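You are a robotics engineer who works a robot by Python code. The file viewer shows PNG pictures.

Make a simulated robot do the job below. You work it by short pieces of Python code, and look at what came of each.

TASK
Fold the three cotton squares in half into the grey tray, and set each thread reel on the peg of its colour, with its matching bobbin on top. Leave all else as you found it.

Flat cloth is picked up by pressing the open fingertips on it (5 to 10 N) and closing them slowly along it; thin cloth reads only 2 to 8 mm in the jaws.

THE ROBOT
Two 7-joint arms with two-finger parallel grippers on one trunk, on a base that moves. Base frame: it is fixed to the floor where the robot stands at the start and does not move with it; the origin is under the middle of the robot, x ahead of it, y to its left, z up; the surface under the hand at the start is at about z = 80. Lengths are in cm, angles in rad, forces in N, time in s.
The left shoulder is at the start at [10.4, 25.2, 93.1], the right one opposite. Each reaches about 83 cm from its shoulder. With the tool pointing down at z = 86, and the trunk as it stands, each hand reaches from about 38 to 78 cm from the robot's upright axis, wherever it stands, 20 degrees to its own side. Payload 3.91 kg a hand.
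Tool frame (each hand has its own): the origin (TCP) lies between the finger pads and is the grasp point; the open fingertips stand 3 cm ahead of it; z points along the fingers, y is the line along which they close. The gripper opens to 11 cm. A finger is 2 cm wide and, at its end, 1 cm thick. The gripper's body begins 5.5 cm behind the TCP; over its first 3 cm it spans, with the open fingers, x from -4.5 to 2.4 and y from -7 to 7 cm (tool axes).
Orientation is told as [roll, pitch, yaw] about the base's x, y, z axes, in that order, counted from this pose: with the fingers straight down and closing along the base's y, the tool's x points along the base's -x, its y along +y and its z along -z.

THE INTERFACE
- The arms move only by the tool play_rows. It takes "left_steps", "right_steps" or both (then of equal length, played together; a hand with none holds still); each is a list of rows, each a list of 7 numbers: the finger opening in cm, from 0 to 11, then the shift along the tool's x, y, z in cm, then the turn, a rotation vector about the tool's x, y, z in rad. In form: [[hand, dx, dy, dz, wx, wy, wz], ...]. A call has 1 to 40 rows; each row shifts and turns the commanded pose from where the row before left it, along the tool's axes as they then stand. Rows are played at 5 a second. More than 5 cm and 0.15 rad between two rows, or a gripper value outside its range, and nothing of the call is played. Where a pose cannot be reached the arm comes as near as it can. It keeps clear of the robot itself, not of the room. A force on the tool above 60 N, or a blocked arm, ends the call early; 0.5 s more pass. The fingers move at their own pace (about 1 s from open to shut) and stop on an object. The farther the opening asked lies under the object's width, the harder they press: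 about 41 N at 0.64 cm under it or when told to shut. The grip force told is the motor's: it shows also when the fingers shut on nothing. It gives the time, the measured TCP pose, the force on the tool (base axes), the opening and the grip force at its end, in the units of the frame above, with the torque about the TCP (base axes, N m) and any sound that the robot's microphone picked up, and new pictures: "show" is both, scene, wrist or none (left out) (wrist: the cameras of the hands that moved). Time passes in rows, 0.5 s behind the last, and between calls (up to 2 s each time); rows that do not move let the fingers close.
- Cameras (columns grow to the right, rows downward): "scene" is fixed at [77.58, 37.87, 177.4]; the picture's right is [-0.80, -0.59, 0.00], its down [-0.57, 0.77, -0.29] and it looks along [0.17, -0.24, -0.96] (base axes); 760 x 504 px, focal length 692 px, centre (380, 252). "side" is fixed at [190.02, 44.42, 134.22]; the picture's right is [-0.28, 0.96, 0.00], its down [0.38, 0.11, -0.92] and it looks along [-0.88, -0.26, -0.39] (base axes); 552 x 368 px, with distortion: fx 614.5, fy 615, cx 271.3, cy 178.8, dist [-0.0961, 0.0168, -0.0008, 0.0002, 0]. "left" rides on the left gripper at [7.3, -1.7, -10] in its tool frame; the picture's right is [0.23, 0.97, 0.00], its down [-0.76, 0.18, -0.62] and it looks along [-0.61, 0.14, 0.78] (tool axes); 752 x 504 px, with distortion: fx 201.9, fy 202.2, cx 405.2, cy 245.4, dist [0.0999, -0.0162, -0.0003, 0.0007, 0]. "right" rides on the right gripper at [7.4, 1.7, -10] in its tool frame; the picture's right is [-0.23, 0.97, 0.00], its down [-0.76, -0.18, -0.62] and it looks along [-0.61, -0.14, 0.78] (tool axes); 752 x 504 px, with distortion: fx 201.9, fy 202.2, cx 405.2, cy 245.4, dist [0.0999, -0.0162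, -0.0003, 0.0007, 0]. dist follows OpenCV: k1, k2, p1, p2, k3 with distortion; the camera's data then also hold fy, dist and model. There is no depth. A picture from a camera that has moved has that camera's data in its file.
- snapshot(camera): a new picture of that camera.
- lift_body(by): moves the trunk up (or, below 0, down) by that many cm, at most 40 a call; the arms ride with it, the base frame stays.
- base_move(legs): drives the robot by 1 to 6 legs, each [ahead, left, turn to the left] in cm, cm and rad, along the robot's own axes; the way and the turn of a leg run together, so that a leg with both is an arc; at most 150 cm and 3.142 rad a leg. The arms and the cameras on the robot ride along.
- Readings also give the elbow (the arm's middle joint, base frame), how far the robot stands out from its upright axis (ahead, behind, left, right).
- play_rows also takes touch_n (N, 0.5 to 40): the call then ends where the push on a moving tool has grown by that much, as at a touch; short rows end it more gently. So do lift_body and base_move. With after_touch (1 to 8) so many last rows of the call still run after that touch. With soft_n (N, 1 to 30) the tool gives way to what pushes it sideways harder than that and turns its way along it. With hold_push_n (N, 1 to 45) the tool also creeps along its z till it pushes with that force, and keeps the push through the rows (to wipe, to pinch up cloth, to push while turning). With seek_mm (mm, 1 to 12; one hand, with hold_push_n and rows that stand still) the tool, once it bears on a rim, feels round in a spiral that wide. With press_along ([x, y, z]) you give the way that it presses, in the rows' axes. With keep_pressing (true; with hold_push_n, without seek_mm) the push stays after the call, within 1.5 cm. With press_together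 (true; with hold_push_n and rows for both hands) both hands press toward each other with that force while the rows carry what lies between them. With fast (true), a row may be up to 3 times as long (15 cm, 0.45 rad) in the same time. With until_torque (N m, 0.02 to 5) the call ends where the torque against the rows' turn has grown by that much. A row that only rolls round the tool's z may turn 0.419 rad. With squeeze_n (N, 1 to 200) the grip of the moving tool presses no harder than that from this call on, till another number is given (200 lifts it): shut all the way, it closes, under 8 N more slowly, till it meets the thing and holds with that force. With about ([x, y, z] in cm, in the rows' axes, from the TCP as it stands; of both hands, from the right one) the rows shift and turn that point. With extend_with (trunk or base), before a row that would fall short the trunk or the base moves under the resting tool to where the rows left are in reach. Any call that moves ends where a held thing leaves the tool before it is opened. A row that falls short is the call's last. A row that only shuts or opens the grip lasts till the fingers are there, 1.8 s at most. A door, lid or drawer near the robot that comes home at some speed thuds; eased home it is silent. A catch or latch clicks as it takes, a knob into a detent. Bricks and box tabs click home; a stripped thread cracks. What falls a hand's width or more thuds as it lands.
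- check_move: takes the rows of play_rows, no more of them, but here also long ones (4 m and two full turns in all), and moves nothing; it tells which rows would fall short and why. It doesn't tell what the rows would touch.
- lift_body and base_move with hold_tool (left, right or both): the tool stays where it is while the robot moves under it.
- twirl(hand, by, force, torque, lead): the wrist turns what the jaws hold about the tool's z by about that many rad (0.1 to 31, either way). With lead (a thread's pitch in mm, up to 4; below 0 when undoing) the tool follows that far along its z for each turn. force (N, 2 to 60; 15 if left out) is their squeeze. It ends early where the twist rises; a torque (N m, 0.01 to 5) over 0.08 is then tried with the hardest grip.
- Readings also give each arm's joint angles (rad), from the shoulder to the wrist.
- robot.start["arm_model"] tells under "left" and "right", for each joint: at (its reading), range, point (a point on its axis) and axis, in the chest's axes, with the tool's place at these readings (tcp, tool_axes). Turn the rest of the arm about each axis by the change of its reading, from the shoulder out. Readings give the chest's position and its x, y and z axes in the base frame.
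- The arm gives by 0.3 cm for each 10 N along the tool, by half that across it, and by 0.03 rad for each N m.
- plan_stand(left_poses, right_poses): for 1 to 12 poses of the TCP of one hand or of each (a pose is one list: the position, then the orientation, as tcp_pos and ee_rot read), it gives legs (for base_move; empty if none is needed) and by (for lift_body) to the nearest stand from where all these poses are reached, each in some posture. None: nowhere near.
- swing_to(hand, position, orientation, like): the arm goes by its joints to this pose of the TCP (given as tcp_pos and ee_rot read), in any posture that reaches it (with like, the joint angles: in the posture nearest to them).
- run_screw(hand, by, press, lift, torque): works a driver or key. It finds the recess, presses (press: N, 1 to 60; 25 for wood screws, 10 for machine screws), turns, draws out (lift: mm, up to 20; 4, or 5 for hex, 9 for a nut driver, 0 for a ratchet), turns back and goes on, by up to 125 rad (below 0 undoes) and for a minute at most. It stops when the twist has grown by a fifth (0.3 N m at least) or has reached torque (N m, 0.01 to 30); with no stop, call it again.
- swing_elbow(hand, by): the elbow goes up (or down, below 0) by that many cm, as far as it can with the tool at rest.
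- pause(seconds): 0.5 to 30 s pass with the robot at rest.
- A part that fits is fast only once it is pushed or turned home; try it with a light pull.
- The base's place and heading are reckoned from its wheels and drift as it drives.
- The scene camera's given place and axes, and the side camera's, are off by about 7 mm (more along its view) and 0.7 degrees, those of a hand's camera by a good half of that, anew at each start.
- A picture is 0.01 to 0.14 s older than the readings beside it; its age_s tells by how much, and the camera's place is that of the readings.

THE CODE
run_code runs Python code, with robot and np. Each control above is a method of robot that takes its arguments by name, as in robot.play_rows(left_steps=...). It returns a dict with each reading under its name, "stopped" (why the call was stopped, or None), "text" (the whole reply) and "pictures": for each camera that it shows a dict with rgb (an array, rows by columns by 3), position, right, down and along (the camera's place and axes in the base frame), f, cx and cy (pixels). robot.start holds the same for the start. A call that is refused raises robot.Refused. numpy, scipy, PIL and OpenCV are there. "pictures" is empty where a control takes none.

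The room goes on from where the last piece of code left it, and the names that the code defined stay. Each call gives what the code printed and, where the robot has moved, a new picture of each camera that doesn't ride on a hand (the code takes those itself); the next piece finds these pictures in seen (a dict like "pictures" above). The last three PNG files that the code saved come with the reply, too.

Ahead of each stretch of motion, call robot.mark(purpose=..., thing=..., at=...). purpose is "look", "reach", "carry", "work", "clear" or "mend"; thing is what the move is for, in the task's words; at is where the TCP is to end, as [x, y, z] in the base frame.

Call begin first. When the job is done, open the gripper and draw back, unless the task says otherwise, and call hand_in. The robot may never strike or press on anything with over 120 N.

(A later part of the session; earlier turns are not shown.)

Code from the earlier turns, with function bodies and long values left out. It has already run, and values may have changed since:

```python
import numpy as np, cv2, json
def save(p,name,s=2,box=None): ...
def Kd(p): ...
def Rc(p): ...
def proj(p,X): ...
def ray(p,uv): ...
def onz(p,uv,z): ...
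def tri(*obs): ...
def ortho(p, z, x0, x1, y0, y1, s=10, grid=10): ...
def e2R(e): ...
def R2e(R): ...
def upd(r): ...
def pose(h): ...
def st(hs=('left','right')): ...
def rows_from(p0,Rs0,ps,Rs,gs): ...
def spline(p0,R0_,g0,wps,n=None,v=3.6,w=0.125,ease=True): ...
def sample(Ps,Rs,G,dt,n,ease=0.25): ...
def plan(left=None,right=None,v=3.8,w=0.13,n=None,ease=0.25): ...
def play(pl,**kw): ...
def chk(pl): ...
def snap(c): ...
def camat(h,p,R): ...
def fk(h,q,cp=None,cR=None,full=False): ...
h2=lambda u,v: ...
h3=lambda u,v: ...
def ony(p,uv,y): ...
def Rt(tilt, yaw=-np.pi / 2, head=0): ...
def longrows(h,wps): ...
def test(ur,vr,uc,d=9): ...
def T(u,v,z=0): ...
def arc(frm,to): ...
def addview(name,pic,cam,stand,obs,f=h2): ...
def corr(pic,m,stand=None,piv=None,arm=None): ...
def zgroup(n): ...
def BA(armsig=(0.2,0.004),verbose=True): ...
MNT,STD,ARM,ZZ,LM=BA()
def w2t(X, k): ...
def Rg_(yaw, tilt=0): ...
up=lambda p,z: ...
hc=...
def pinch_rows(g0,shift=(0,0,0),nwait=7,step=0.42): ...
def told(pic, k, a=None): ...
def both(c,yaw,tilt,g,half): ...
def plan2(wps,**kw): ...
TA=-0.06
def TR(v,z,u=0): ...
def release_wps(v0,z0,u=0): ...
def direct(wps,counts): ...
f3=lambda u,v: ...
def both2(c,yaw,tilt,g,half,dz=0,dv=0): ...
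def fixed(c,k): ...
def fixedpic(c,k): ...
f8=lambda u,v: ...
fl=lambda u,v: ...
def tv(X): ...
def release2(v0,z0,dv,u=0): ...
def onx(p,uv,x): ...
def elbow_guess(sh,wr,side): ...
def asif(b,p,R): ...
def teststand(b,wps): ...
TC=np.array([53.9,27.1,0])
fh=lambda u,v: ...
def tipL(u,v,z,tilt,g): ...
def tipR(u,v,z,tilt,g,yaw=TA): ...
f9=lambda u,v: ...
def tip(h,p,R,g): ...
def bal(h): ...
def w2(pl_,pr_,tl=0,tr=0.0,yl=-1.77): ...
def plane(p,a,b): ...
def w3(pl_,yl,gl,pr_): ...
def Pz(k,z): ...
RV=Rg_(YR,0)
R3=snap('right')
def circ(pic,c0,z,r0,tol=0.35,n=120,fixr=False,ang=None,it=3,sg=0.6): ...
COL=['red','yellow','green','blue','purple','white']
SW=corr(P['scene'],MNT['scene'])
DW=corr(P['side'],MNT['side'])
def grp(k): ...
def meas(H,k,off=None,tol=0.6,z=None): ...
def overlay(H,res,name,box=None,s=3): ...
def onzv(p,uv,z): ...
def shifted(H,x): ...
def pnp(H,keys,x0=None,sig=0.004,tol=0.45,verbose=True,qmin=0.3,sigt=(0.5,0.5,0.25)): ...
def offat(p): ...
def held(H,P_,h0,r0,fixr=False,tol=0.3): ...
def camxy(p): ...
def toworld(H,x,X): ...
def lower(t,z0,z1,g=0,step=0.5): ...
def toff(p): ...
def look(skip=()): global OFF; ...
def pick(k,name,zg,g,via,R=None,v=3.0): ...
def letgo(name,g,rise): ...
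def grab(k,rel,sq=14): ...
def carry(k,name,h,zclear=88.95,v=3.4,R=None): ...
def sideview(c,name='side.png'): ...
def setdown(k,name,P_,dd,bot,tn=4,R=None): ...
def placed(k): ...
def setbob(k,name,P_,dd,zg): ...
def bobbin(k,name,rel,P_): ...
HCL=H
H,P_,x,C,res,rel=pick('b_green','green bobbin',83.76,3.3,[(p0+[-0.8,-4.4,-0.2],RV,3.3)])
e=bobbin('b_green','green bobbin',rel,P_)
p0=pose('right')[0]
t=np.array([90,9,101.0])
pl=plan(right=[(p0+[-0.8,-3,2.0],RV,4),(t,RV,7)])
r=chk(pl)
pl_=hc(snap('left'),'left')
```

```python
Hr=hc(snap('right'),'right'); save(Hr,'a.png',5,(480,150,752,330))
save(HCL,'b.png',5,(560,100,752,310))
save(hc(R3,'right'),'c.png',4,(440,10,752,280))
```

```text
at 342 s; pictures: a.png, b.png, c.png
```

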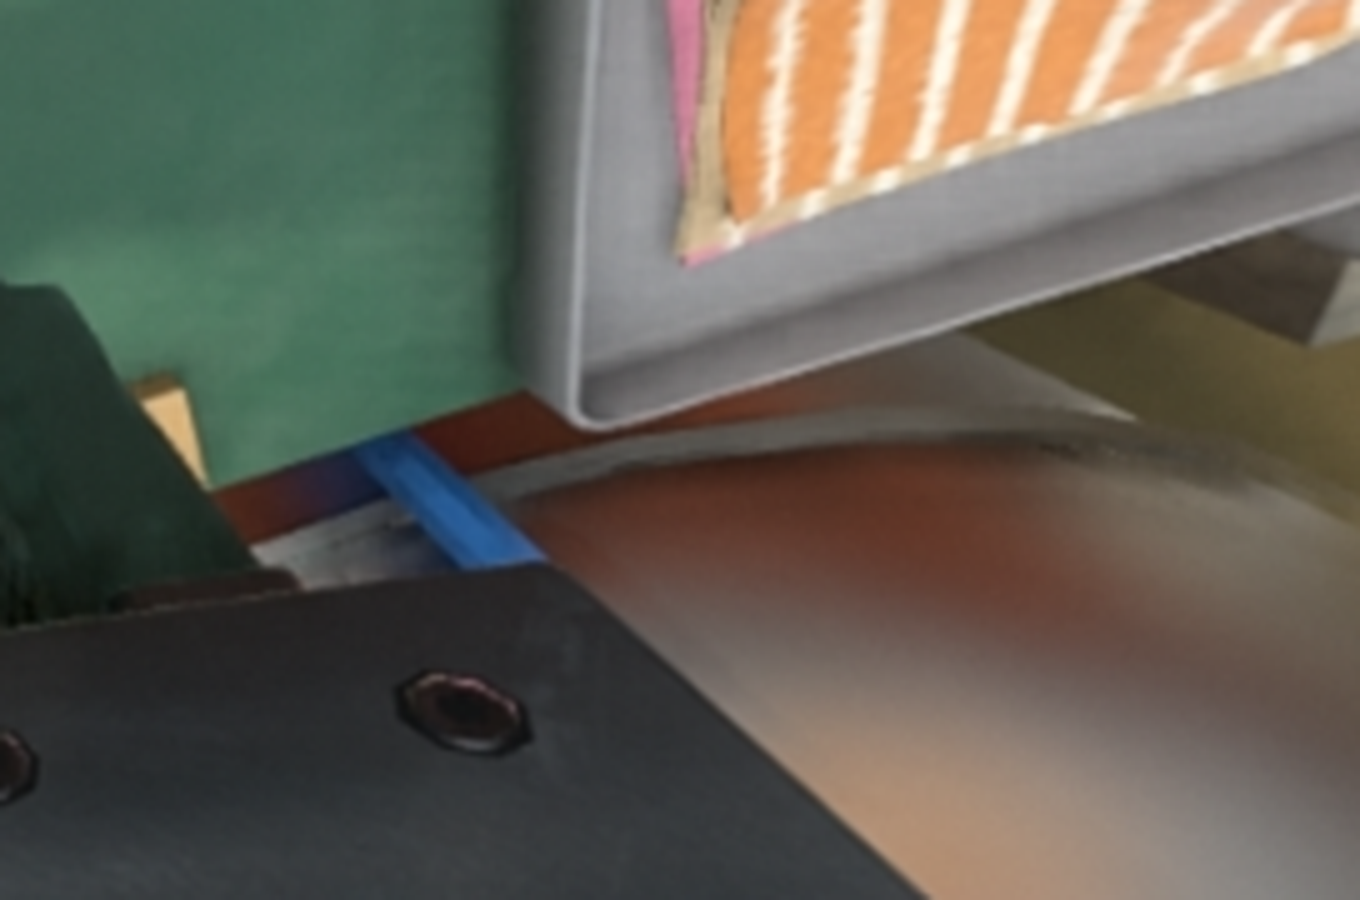

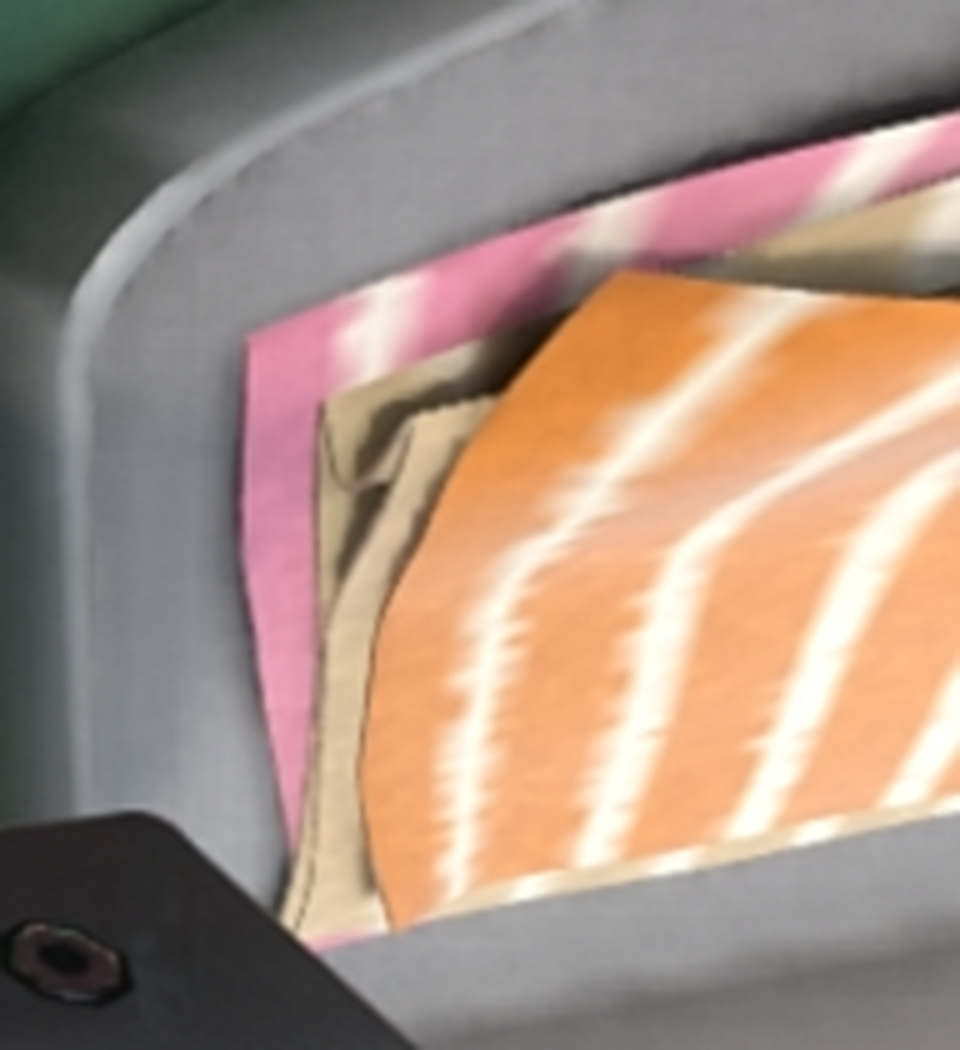

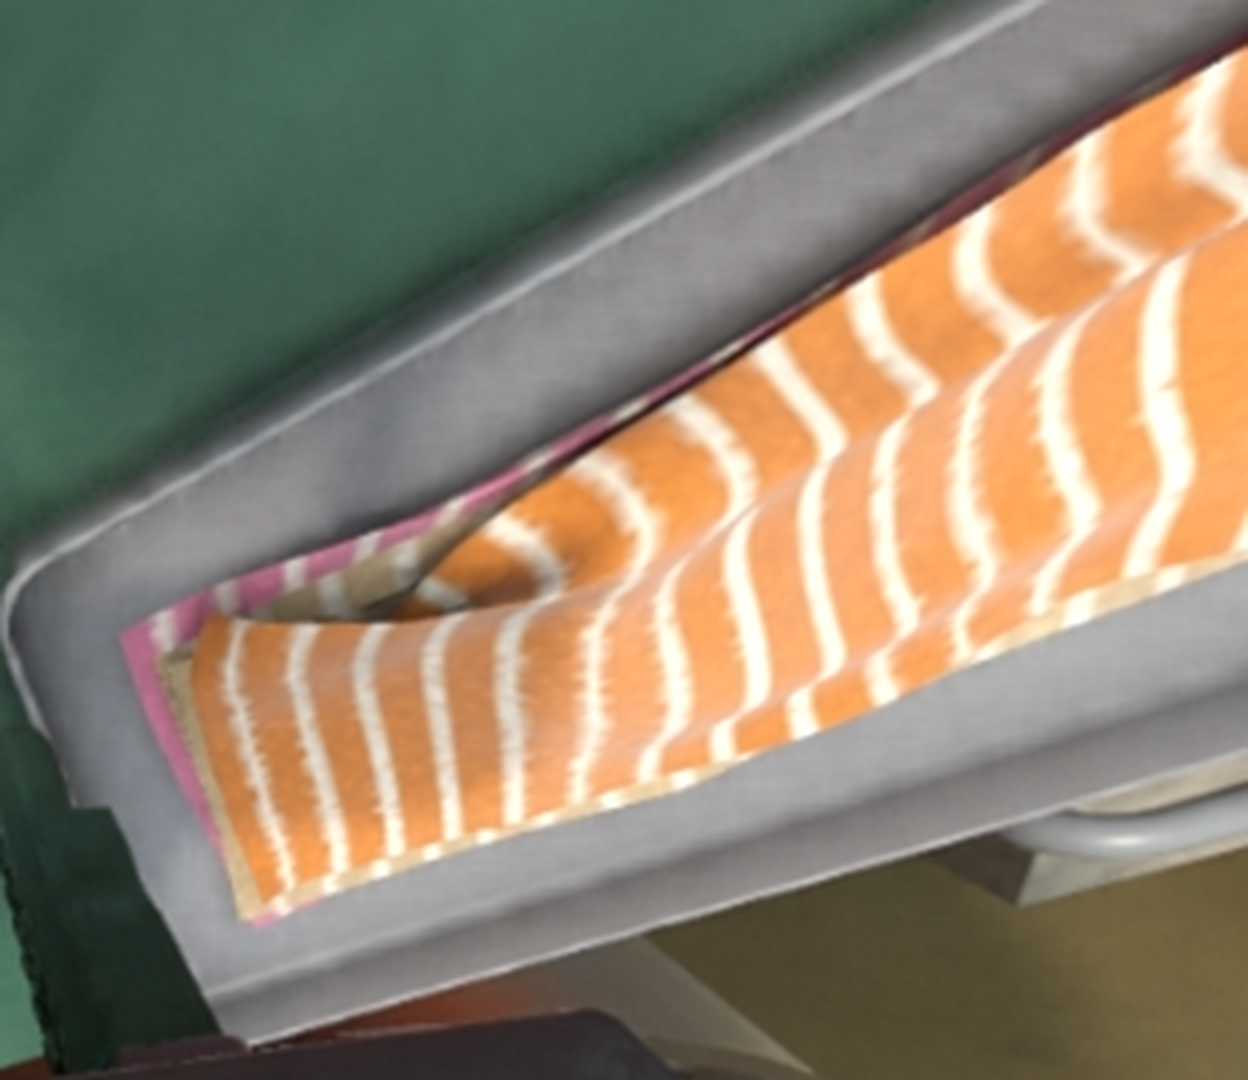

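```python
save(SW,'a.png',9,(490,405,620,504)); save(DW,'b.png',14,(320,130,410,190))
TCW=TC-np.array([0.88,-0.39,0])
def tvw(X): d=X-TCW; return np.round([d@np.array([np.cos(TA),np.sin(TA),0]),d@np.array([-np.sin(TA),np.cos(TA),0]),X[2]],2)
for a,b in [((1190,662),(255,312)),((1215,687),(262,290)),((1235,717),(278,262)),((1258,742),(300,232)),((1285,775),(320,205))]:
    X,e=tri((SW,(150+a[0]/3-.33,210+a[1]/3-.33)),(DW,(290+b[0]/6-.4,120+b[1]/6-.4))); print(tvw(X),e)
```

```text
[10.2  -5.64 81.51] [array([-0. ,  0.1]), array([-0., -0.])]
[ 8.79 -5.58 81.85] [array([ 0.6, -1.1]), array([0.7, 0.1])]
[ 7.51 -5.15 82.55] [array([ 1.1, -2.2]), array([1.4, 0.3])]
[ 6.29 -4.7  83.41] [array([ 0.9, -1.8]), array([1.1, 0.2])]
[ 4.74 -4.28 84.02] [array([ 1.1, -2.2]), array([1.3, 0.3])]
at 342 s; pictures: a.png, b.png
```

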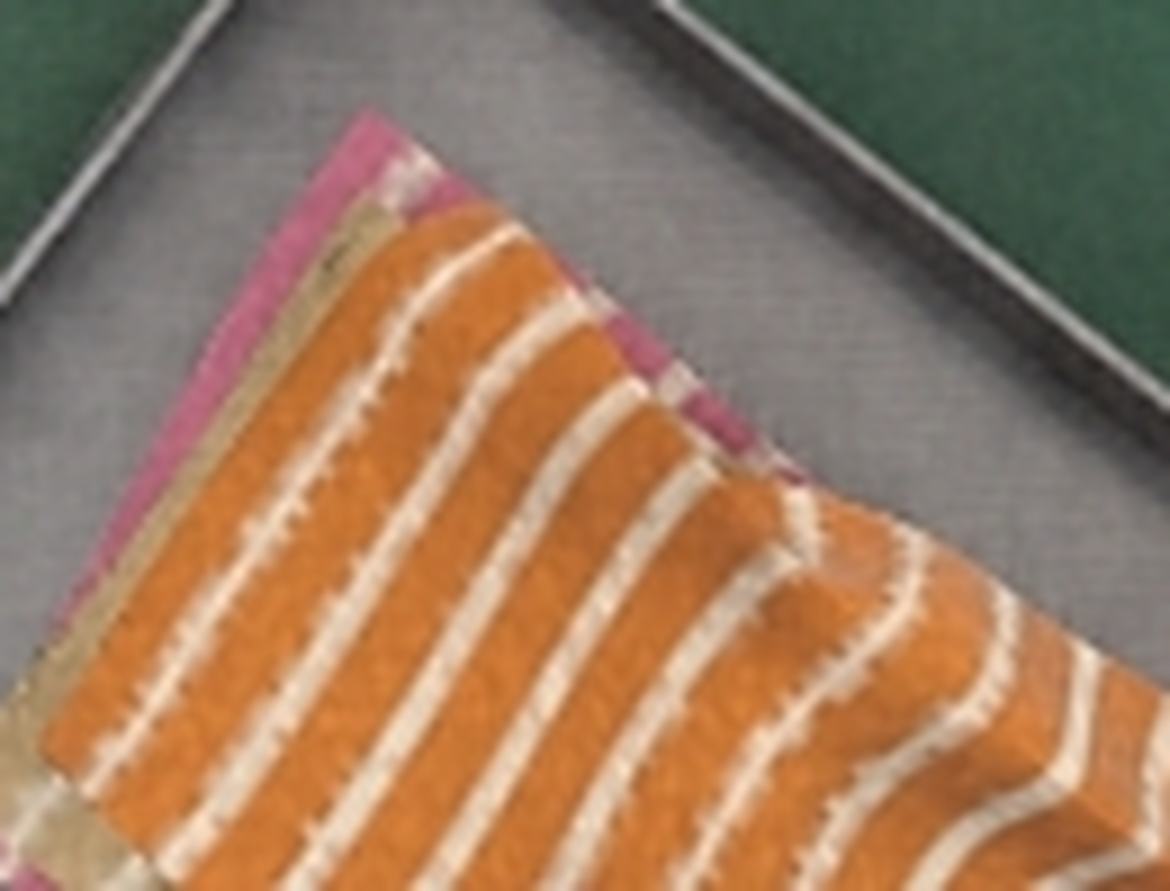

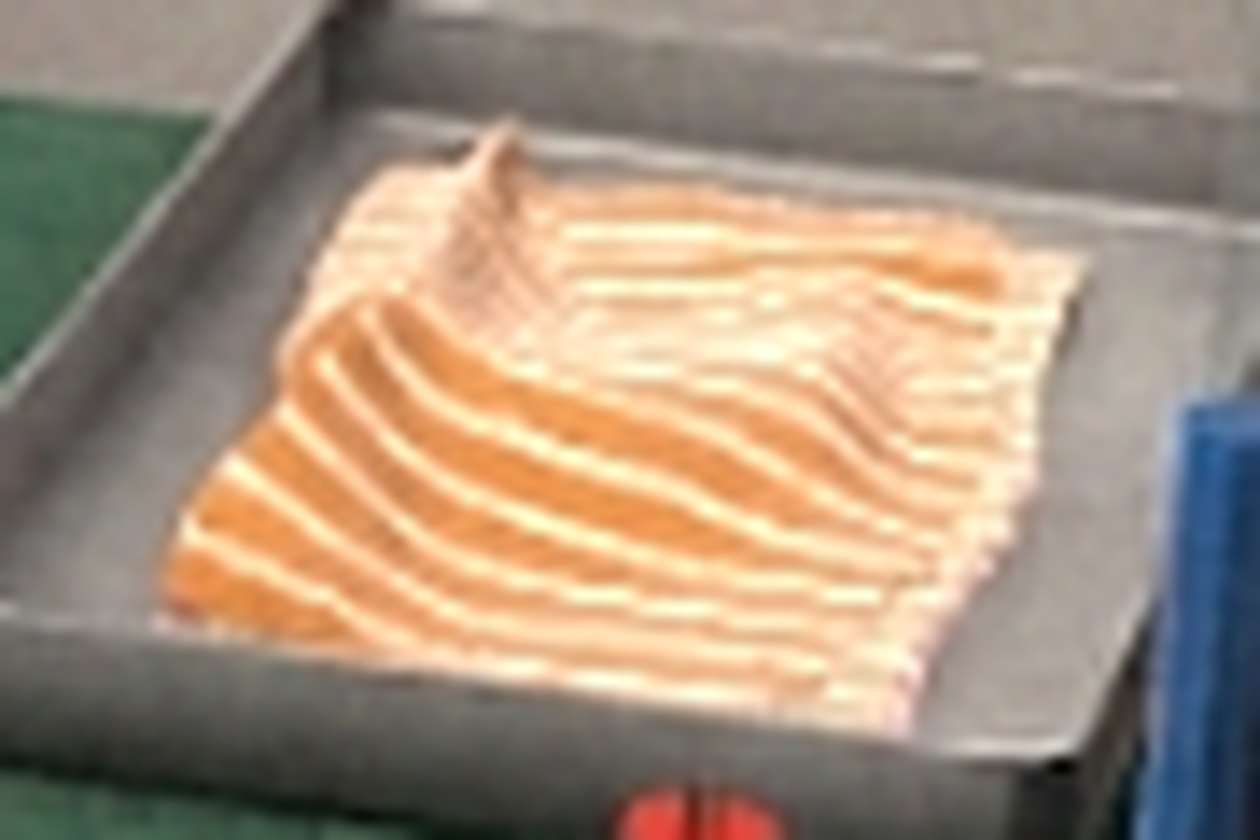

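```python
X,e=tri((SW,(490+835/9-.44,405+590/9-.44)),(DW,(320+385/14-.46,130+292/14-.46))); print(X,tvw(X),e)
tg=np.array([X[0]+1.75,X[1]-0.1,86.3])
RLp=Rg_(TA,0.1)
W=[tip('left',tg+[-2.5,-4,4],Rg_(0.05,0.07),0),tip('left',tg,RLp,0)]
pl=plan(left=[w['left'] for w in W],v=3.2); r=chk(pl); assert 'short' not in r['text']
robot.mark(purpose="reach",thing="orange cotton square",at=W[-1]['left'][0].tolist())
play(pl); st(['left'])
pl_=hc(snap('left'),'left'); save(pl_,'left.png',3,(250,40,650,320))
DW['rgb']=snap('side')['rgb']; save(DW,'b.png',10,(320,110,410,190))
SW['rgb']=snap('scene')['rgb']
```

```text
[57.0631125  23.37477436 84.83980319] [ 4.28 -3.87 84.84] [array([-0.4,  0.7]), array([-0.4, -0.1])]
9 rows: every row is in reach
t 344.4 stopped: None base [70.25, -32.82, 1.499] chest [70.9, -26.3, 104.14]
  left [58.76, 23.07, 89.04] [0.102, 0.0, -0.061] F [0.7, 0.1, -0.1] open 0.0 g 31.9 elb [31.3, 7.1, 105.1] q [2.232, 0.613, -1.513, 1.731, 1.548, -1.613, -0.443]
at 344 s; pictures: scene, side, left.png, b.png
```

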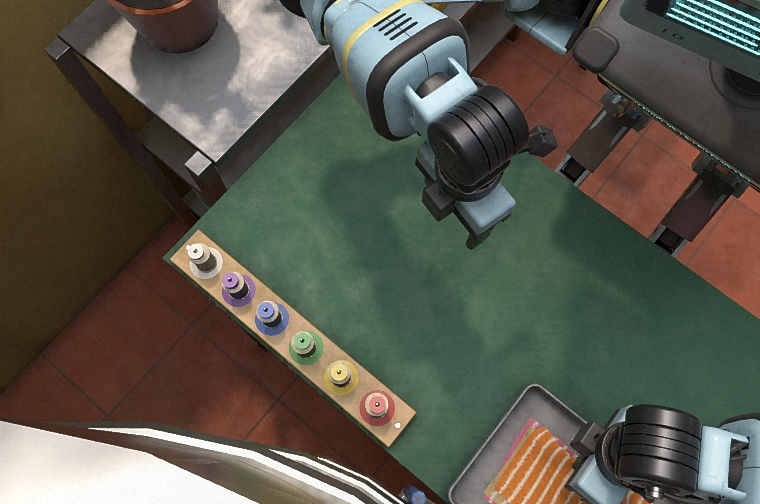

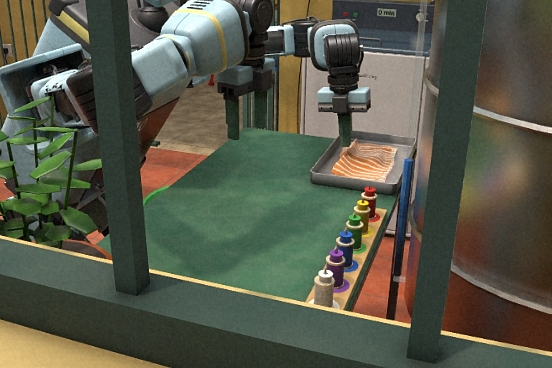

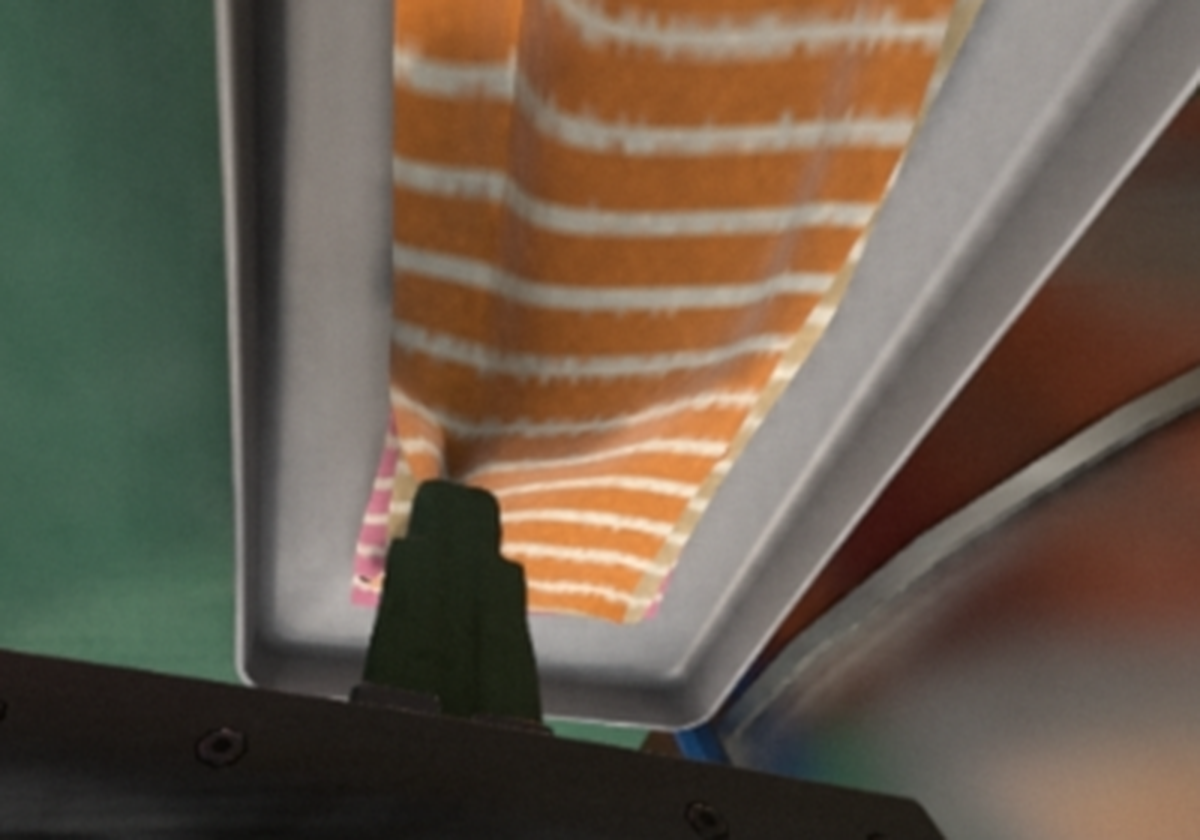

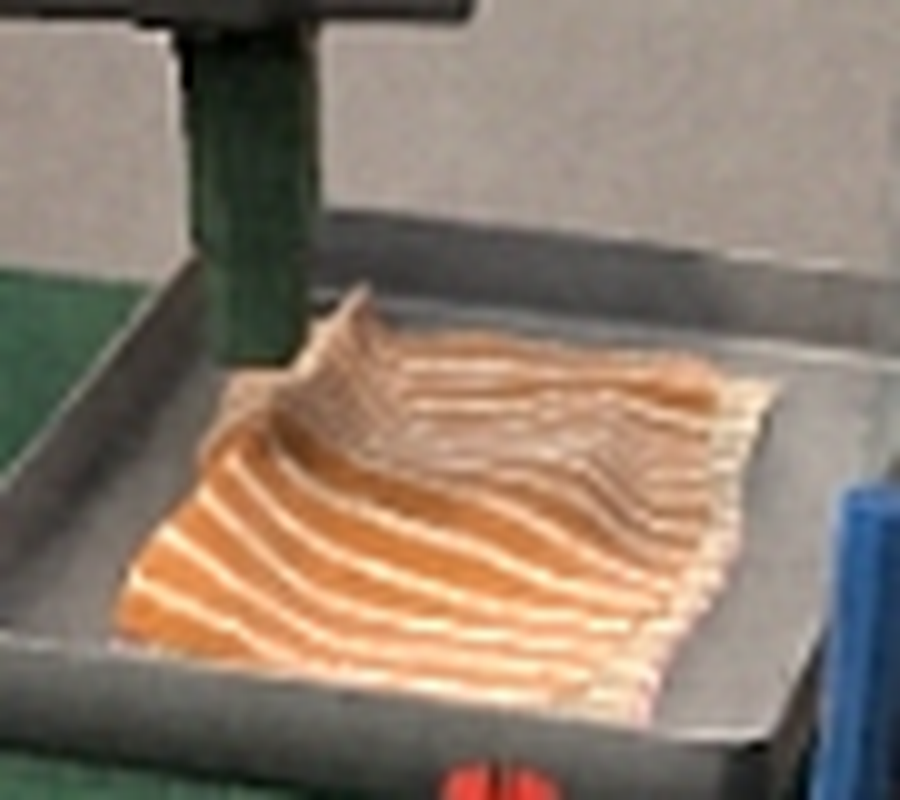

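```python
p,R=pose('left')
ps=[p+[0,0.15-0.5*s,-5.3*s] for s in np.linspace(0,1,12)[1:]]
robot.mark(purpose="work",thing="orange cotton square",at=ps[-1].tolist())
play({'left_steps':rows_from(p,R,ps,[R]*len(ps),[0]*len(ps))},touch_n=3); st(['left'])
pl_=hc(snap('left'),'left'); save(pl_,'left.png',3,(250,40,650,320))
DW['rgb']=snap('side')['rgb']; save(DW,'b.png',10,(320,110,410,190))
```

```text
t 347.1 stopped: None base [70.25, -32.82, 1.498] chest [70.9, -26.3, 104.14]
  left [58.72, 22.62, 83.78] [0.103, 0.0, -0.061] F [0.6, 0.4, 0.4] open 0.0 g 32.2 elb [30.91, 7.01, 102.8] q [2.157, 0.625, -1.569, 1.763, 1.47, -1.527, -0.421]
at 347 s; pictures: scene, side, left.png, b.png
```

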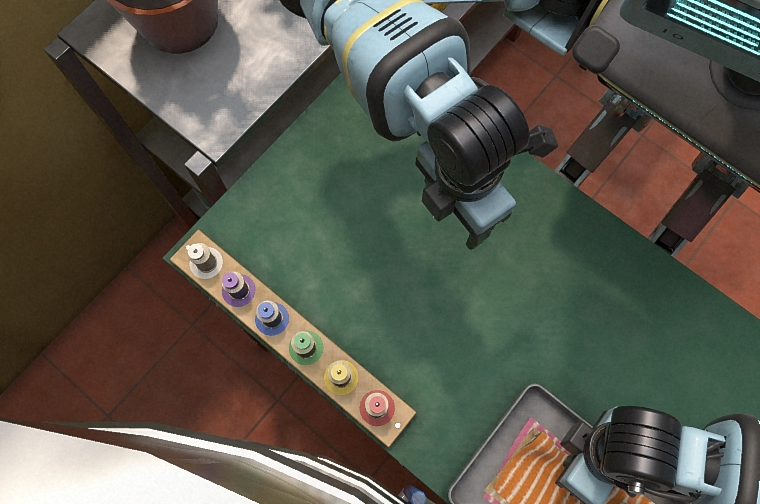

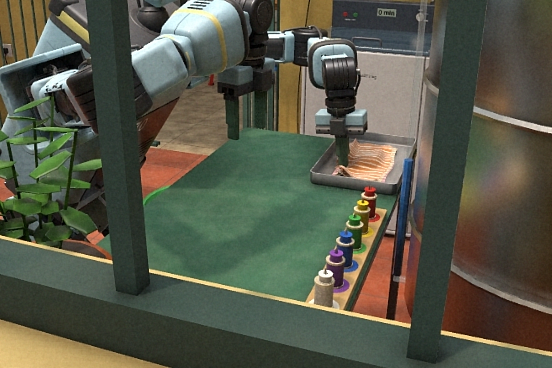

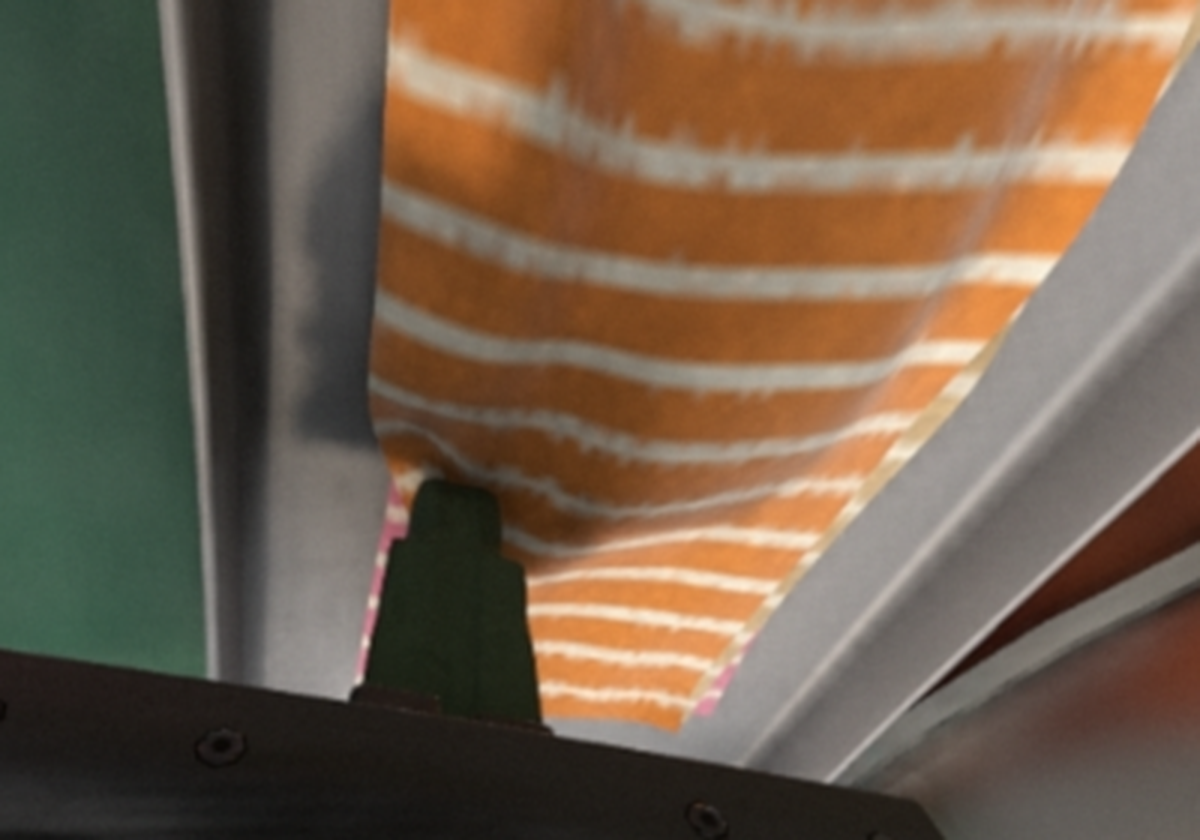

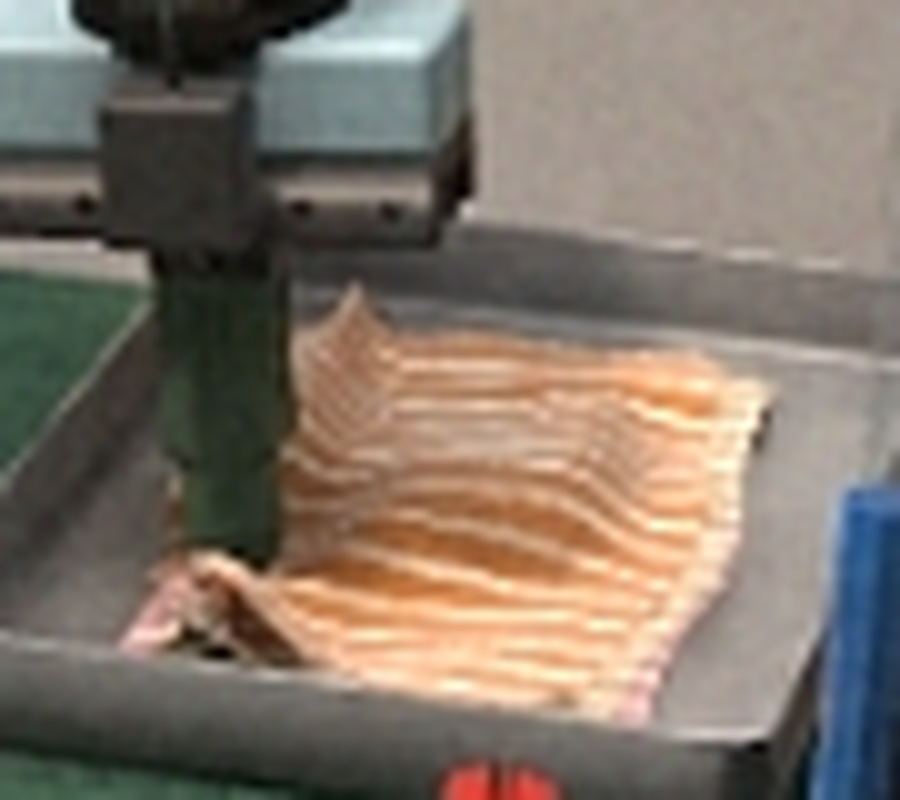

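```python
p,R=pose('left')
t=p+[0,-0.5,7]
robot.mark(purpose="clear",thing="orange cotton square",at=t.tolist())
ps=[p+[0,0,0.6],p+[0,0,1.6],p+[0,0,3.0],p+[0,-0.2,5],t]
play({'left_steps':rows_from(p,R,ps,[R]*len(ps),[0]*len(ps))}); st(['left'])
pl_=hc(snap('left'),'left'); save(pl_,'left.png',3,(250,0,650,320))
DW['rgb']=snap('side')['rgb']; save(DW,'b.png',10,(320,110,410,190))
SW['rgb']=snap('scene')['rgb']; save(SW,'a.png',8,(470,405,620,504))
```

```text
t 348.6 stopped: None base [70.25, -32.82, 1.498] chest [70.88, -26.26, 104.03]
  left [58.74, 22.2, 90.78] [0.103, -0.002, -0.061] F [0.8, 0.1, 0.1] open 0.0 g 31.9 elb [31.01, 6.91, 106.2] q [2.276, 0.621, -1.511, 1.759, 1.588, -1.63, -0.422]
at 349 s; pictures: scene, side, left.png, b.png, a.png
```

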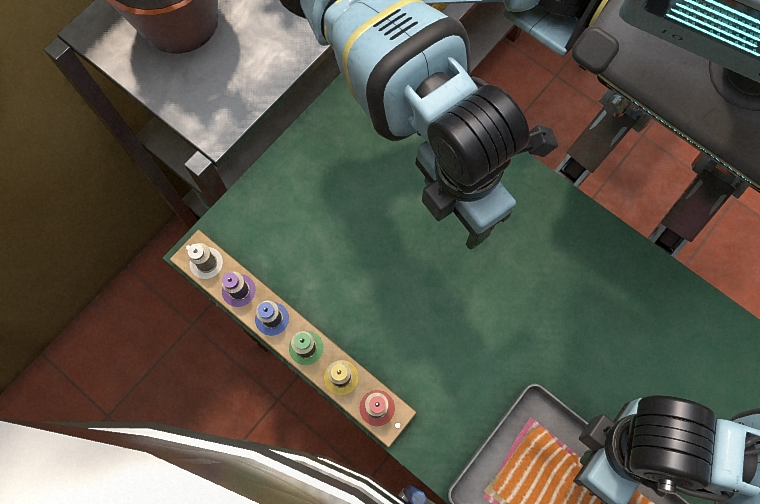

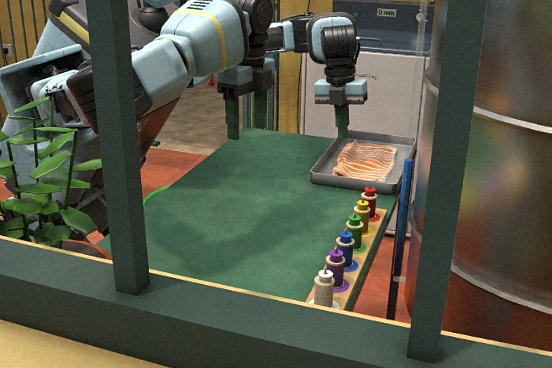

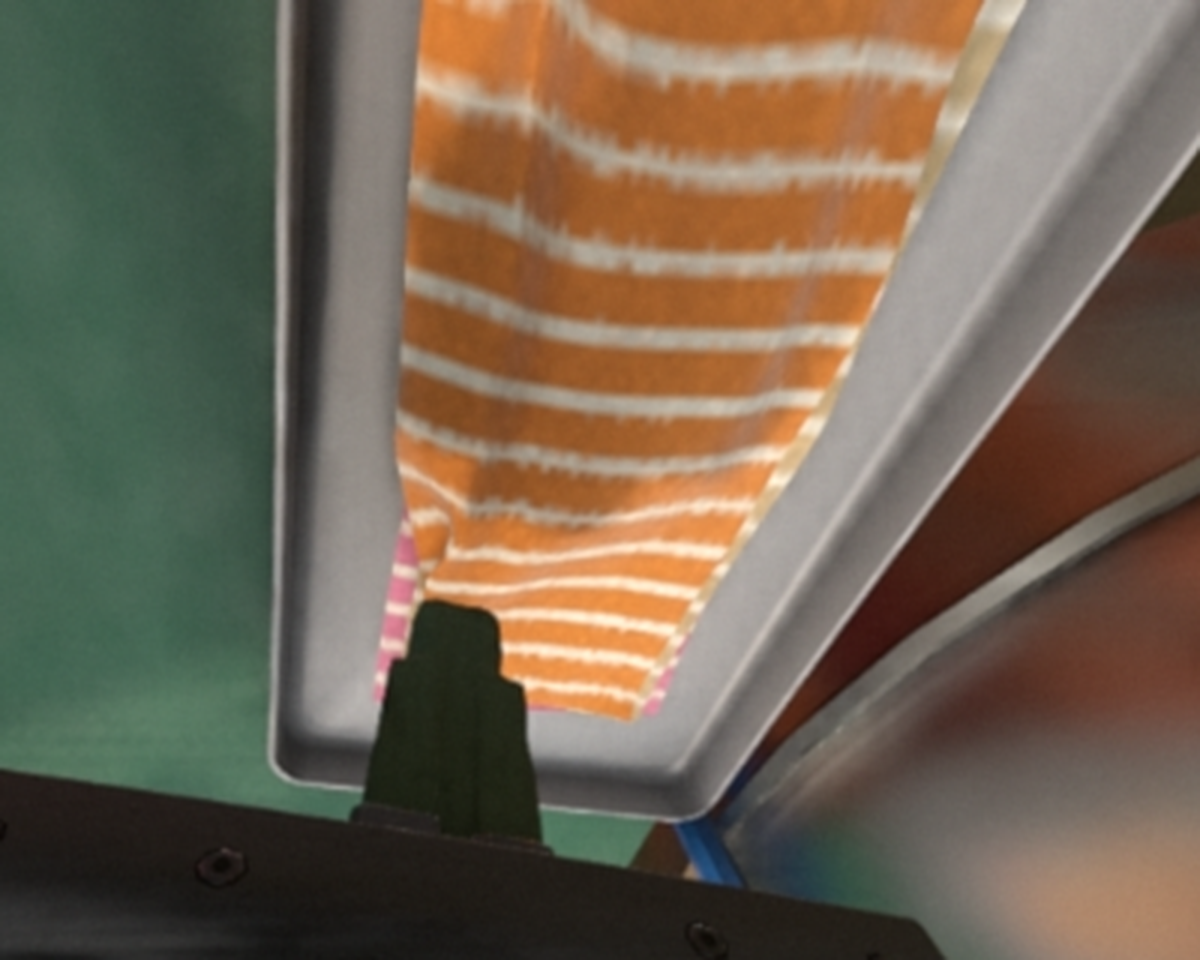

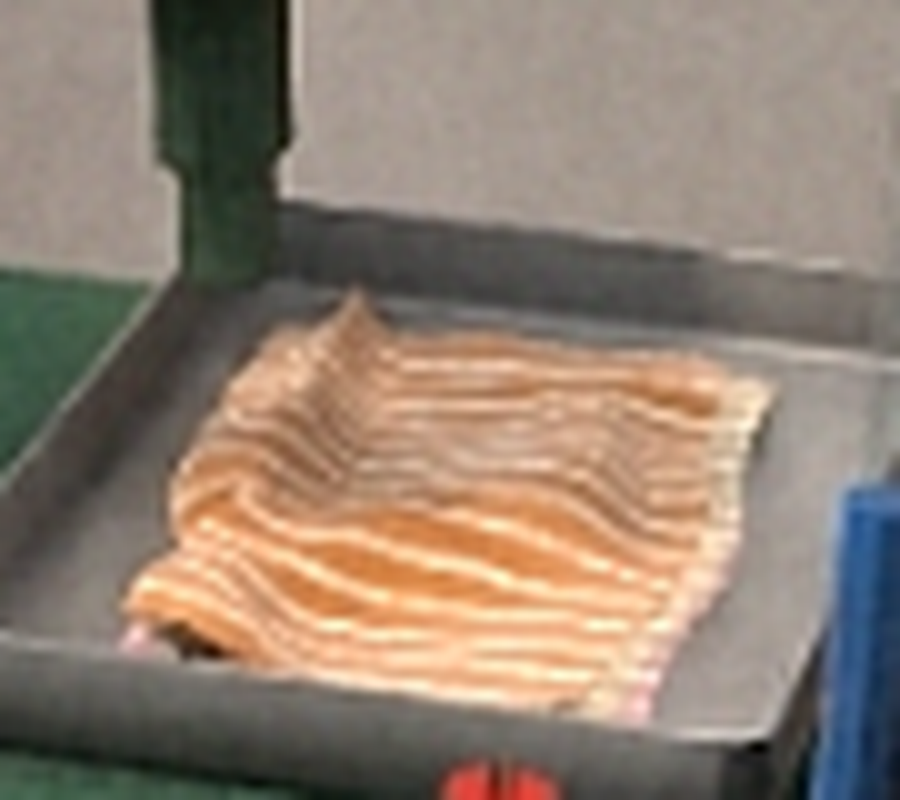

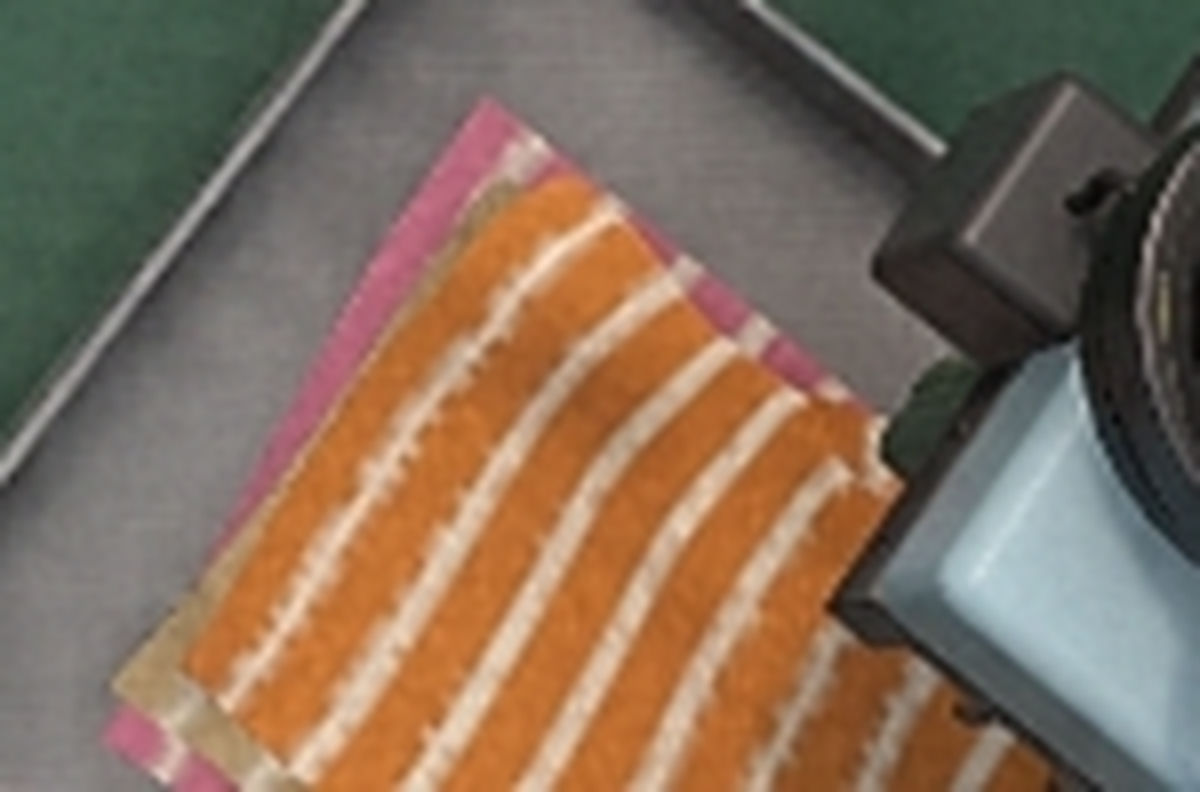

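```python
t=np.array([50,5,100.0])
pl=plan(left=[(t,Rg_(TA,0.1),7)],v=3.6); r=chk(pl); assert 'short' not in r['text']
robot.mark(purpose="clear",thing="orange cotton square",at=t.tolist())
play(pl); st()
pl_=hc(snap('left'),'left'); save(pl_,'left.png',5,(440,90,640,310))
DW['rgb']=snap('side')['rgb']; save(DW,'side.png',6,(290,120,430,320))
SW['rgb']=snap('scene')['rgb']; save(SW,'scene.png',3,(150,210,680,504))
for c_ in COL:
    c,r,q,_=circ(SW,LM['pb_'+c_],87.38,1.055,0.25); print(c_,'bobbin off the peg axis',np.round(c-LM['pb_'+c_][:2],2),'r %.2f q %.2f'%(r,q))
```

```text
7 rows: every row is in reach
t 350.5 stopped: None base [70.25, -32.82, 1.498] chest [70.91, -26.25, 103.9]
  left [50.03, 5.0, 100.03] [0.103, 0.0, -0.059] F [0.8, 0.3, -0.2] open 7.04 g 0.1 elb [20.81, -1.9, 109.78] q [2.484, 1.002, -1.3, 2.334, 1.974, -1.808, -0.164]
  right [90.0, 9.06, 101.0] [0.004, 0.004, 1.25] F [-0.1, 0.3, 0.4] open 7.0 g 0.0 elb [117.52, -2.32, 111.59] q [2.48, 0.716, -1.395, 1.991, -1.187, 1.808, -1.546]
red bobbin off the peg axis [-0.07 -0.01] r 1.04 q 0.92
yellow bobbin off the peg axis [-0.07  0.01] r 1.06 q 0.98
green bobbin off the peg axis [-0.1  -0.03] r 1.03 q 0.97
blue bobbin off the peg axis [-0.05 -0.03] r 1.04 q 0.92
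purple bobbin off the peg axis [0.01 0.02] r 1.04 q 0.88
white bobbin off the peg axis [-0.04  0.08] r 1.06 q 0.90
at 350 s; pictures: scene, side, left.png, side.png, scene.png
```

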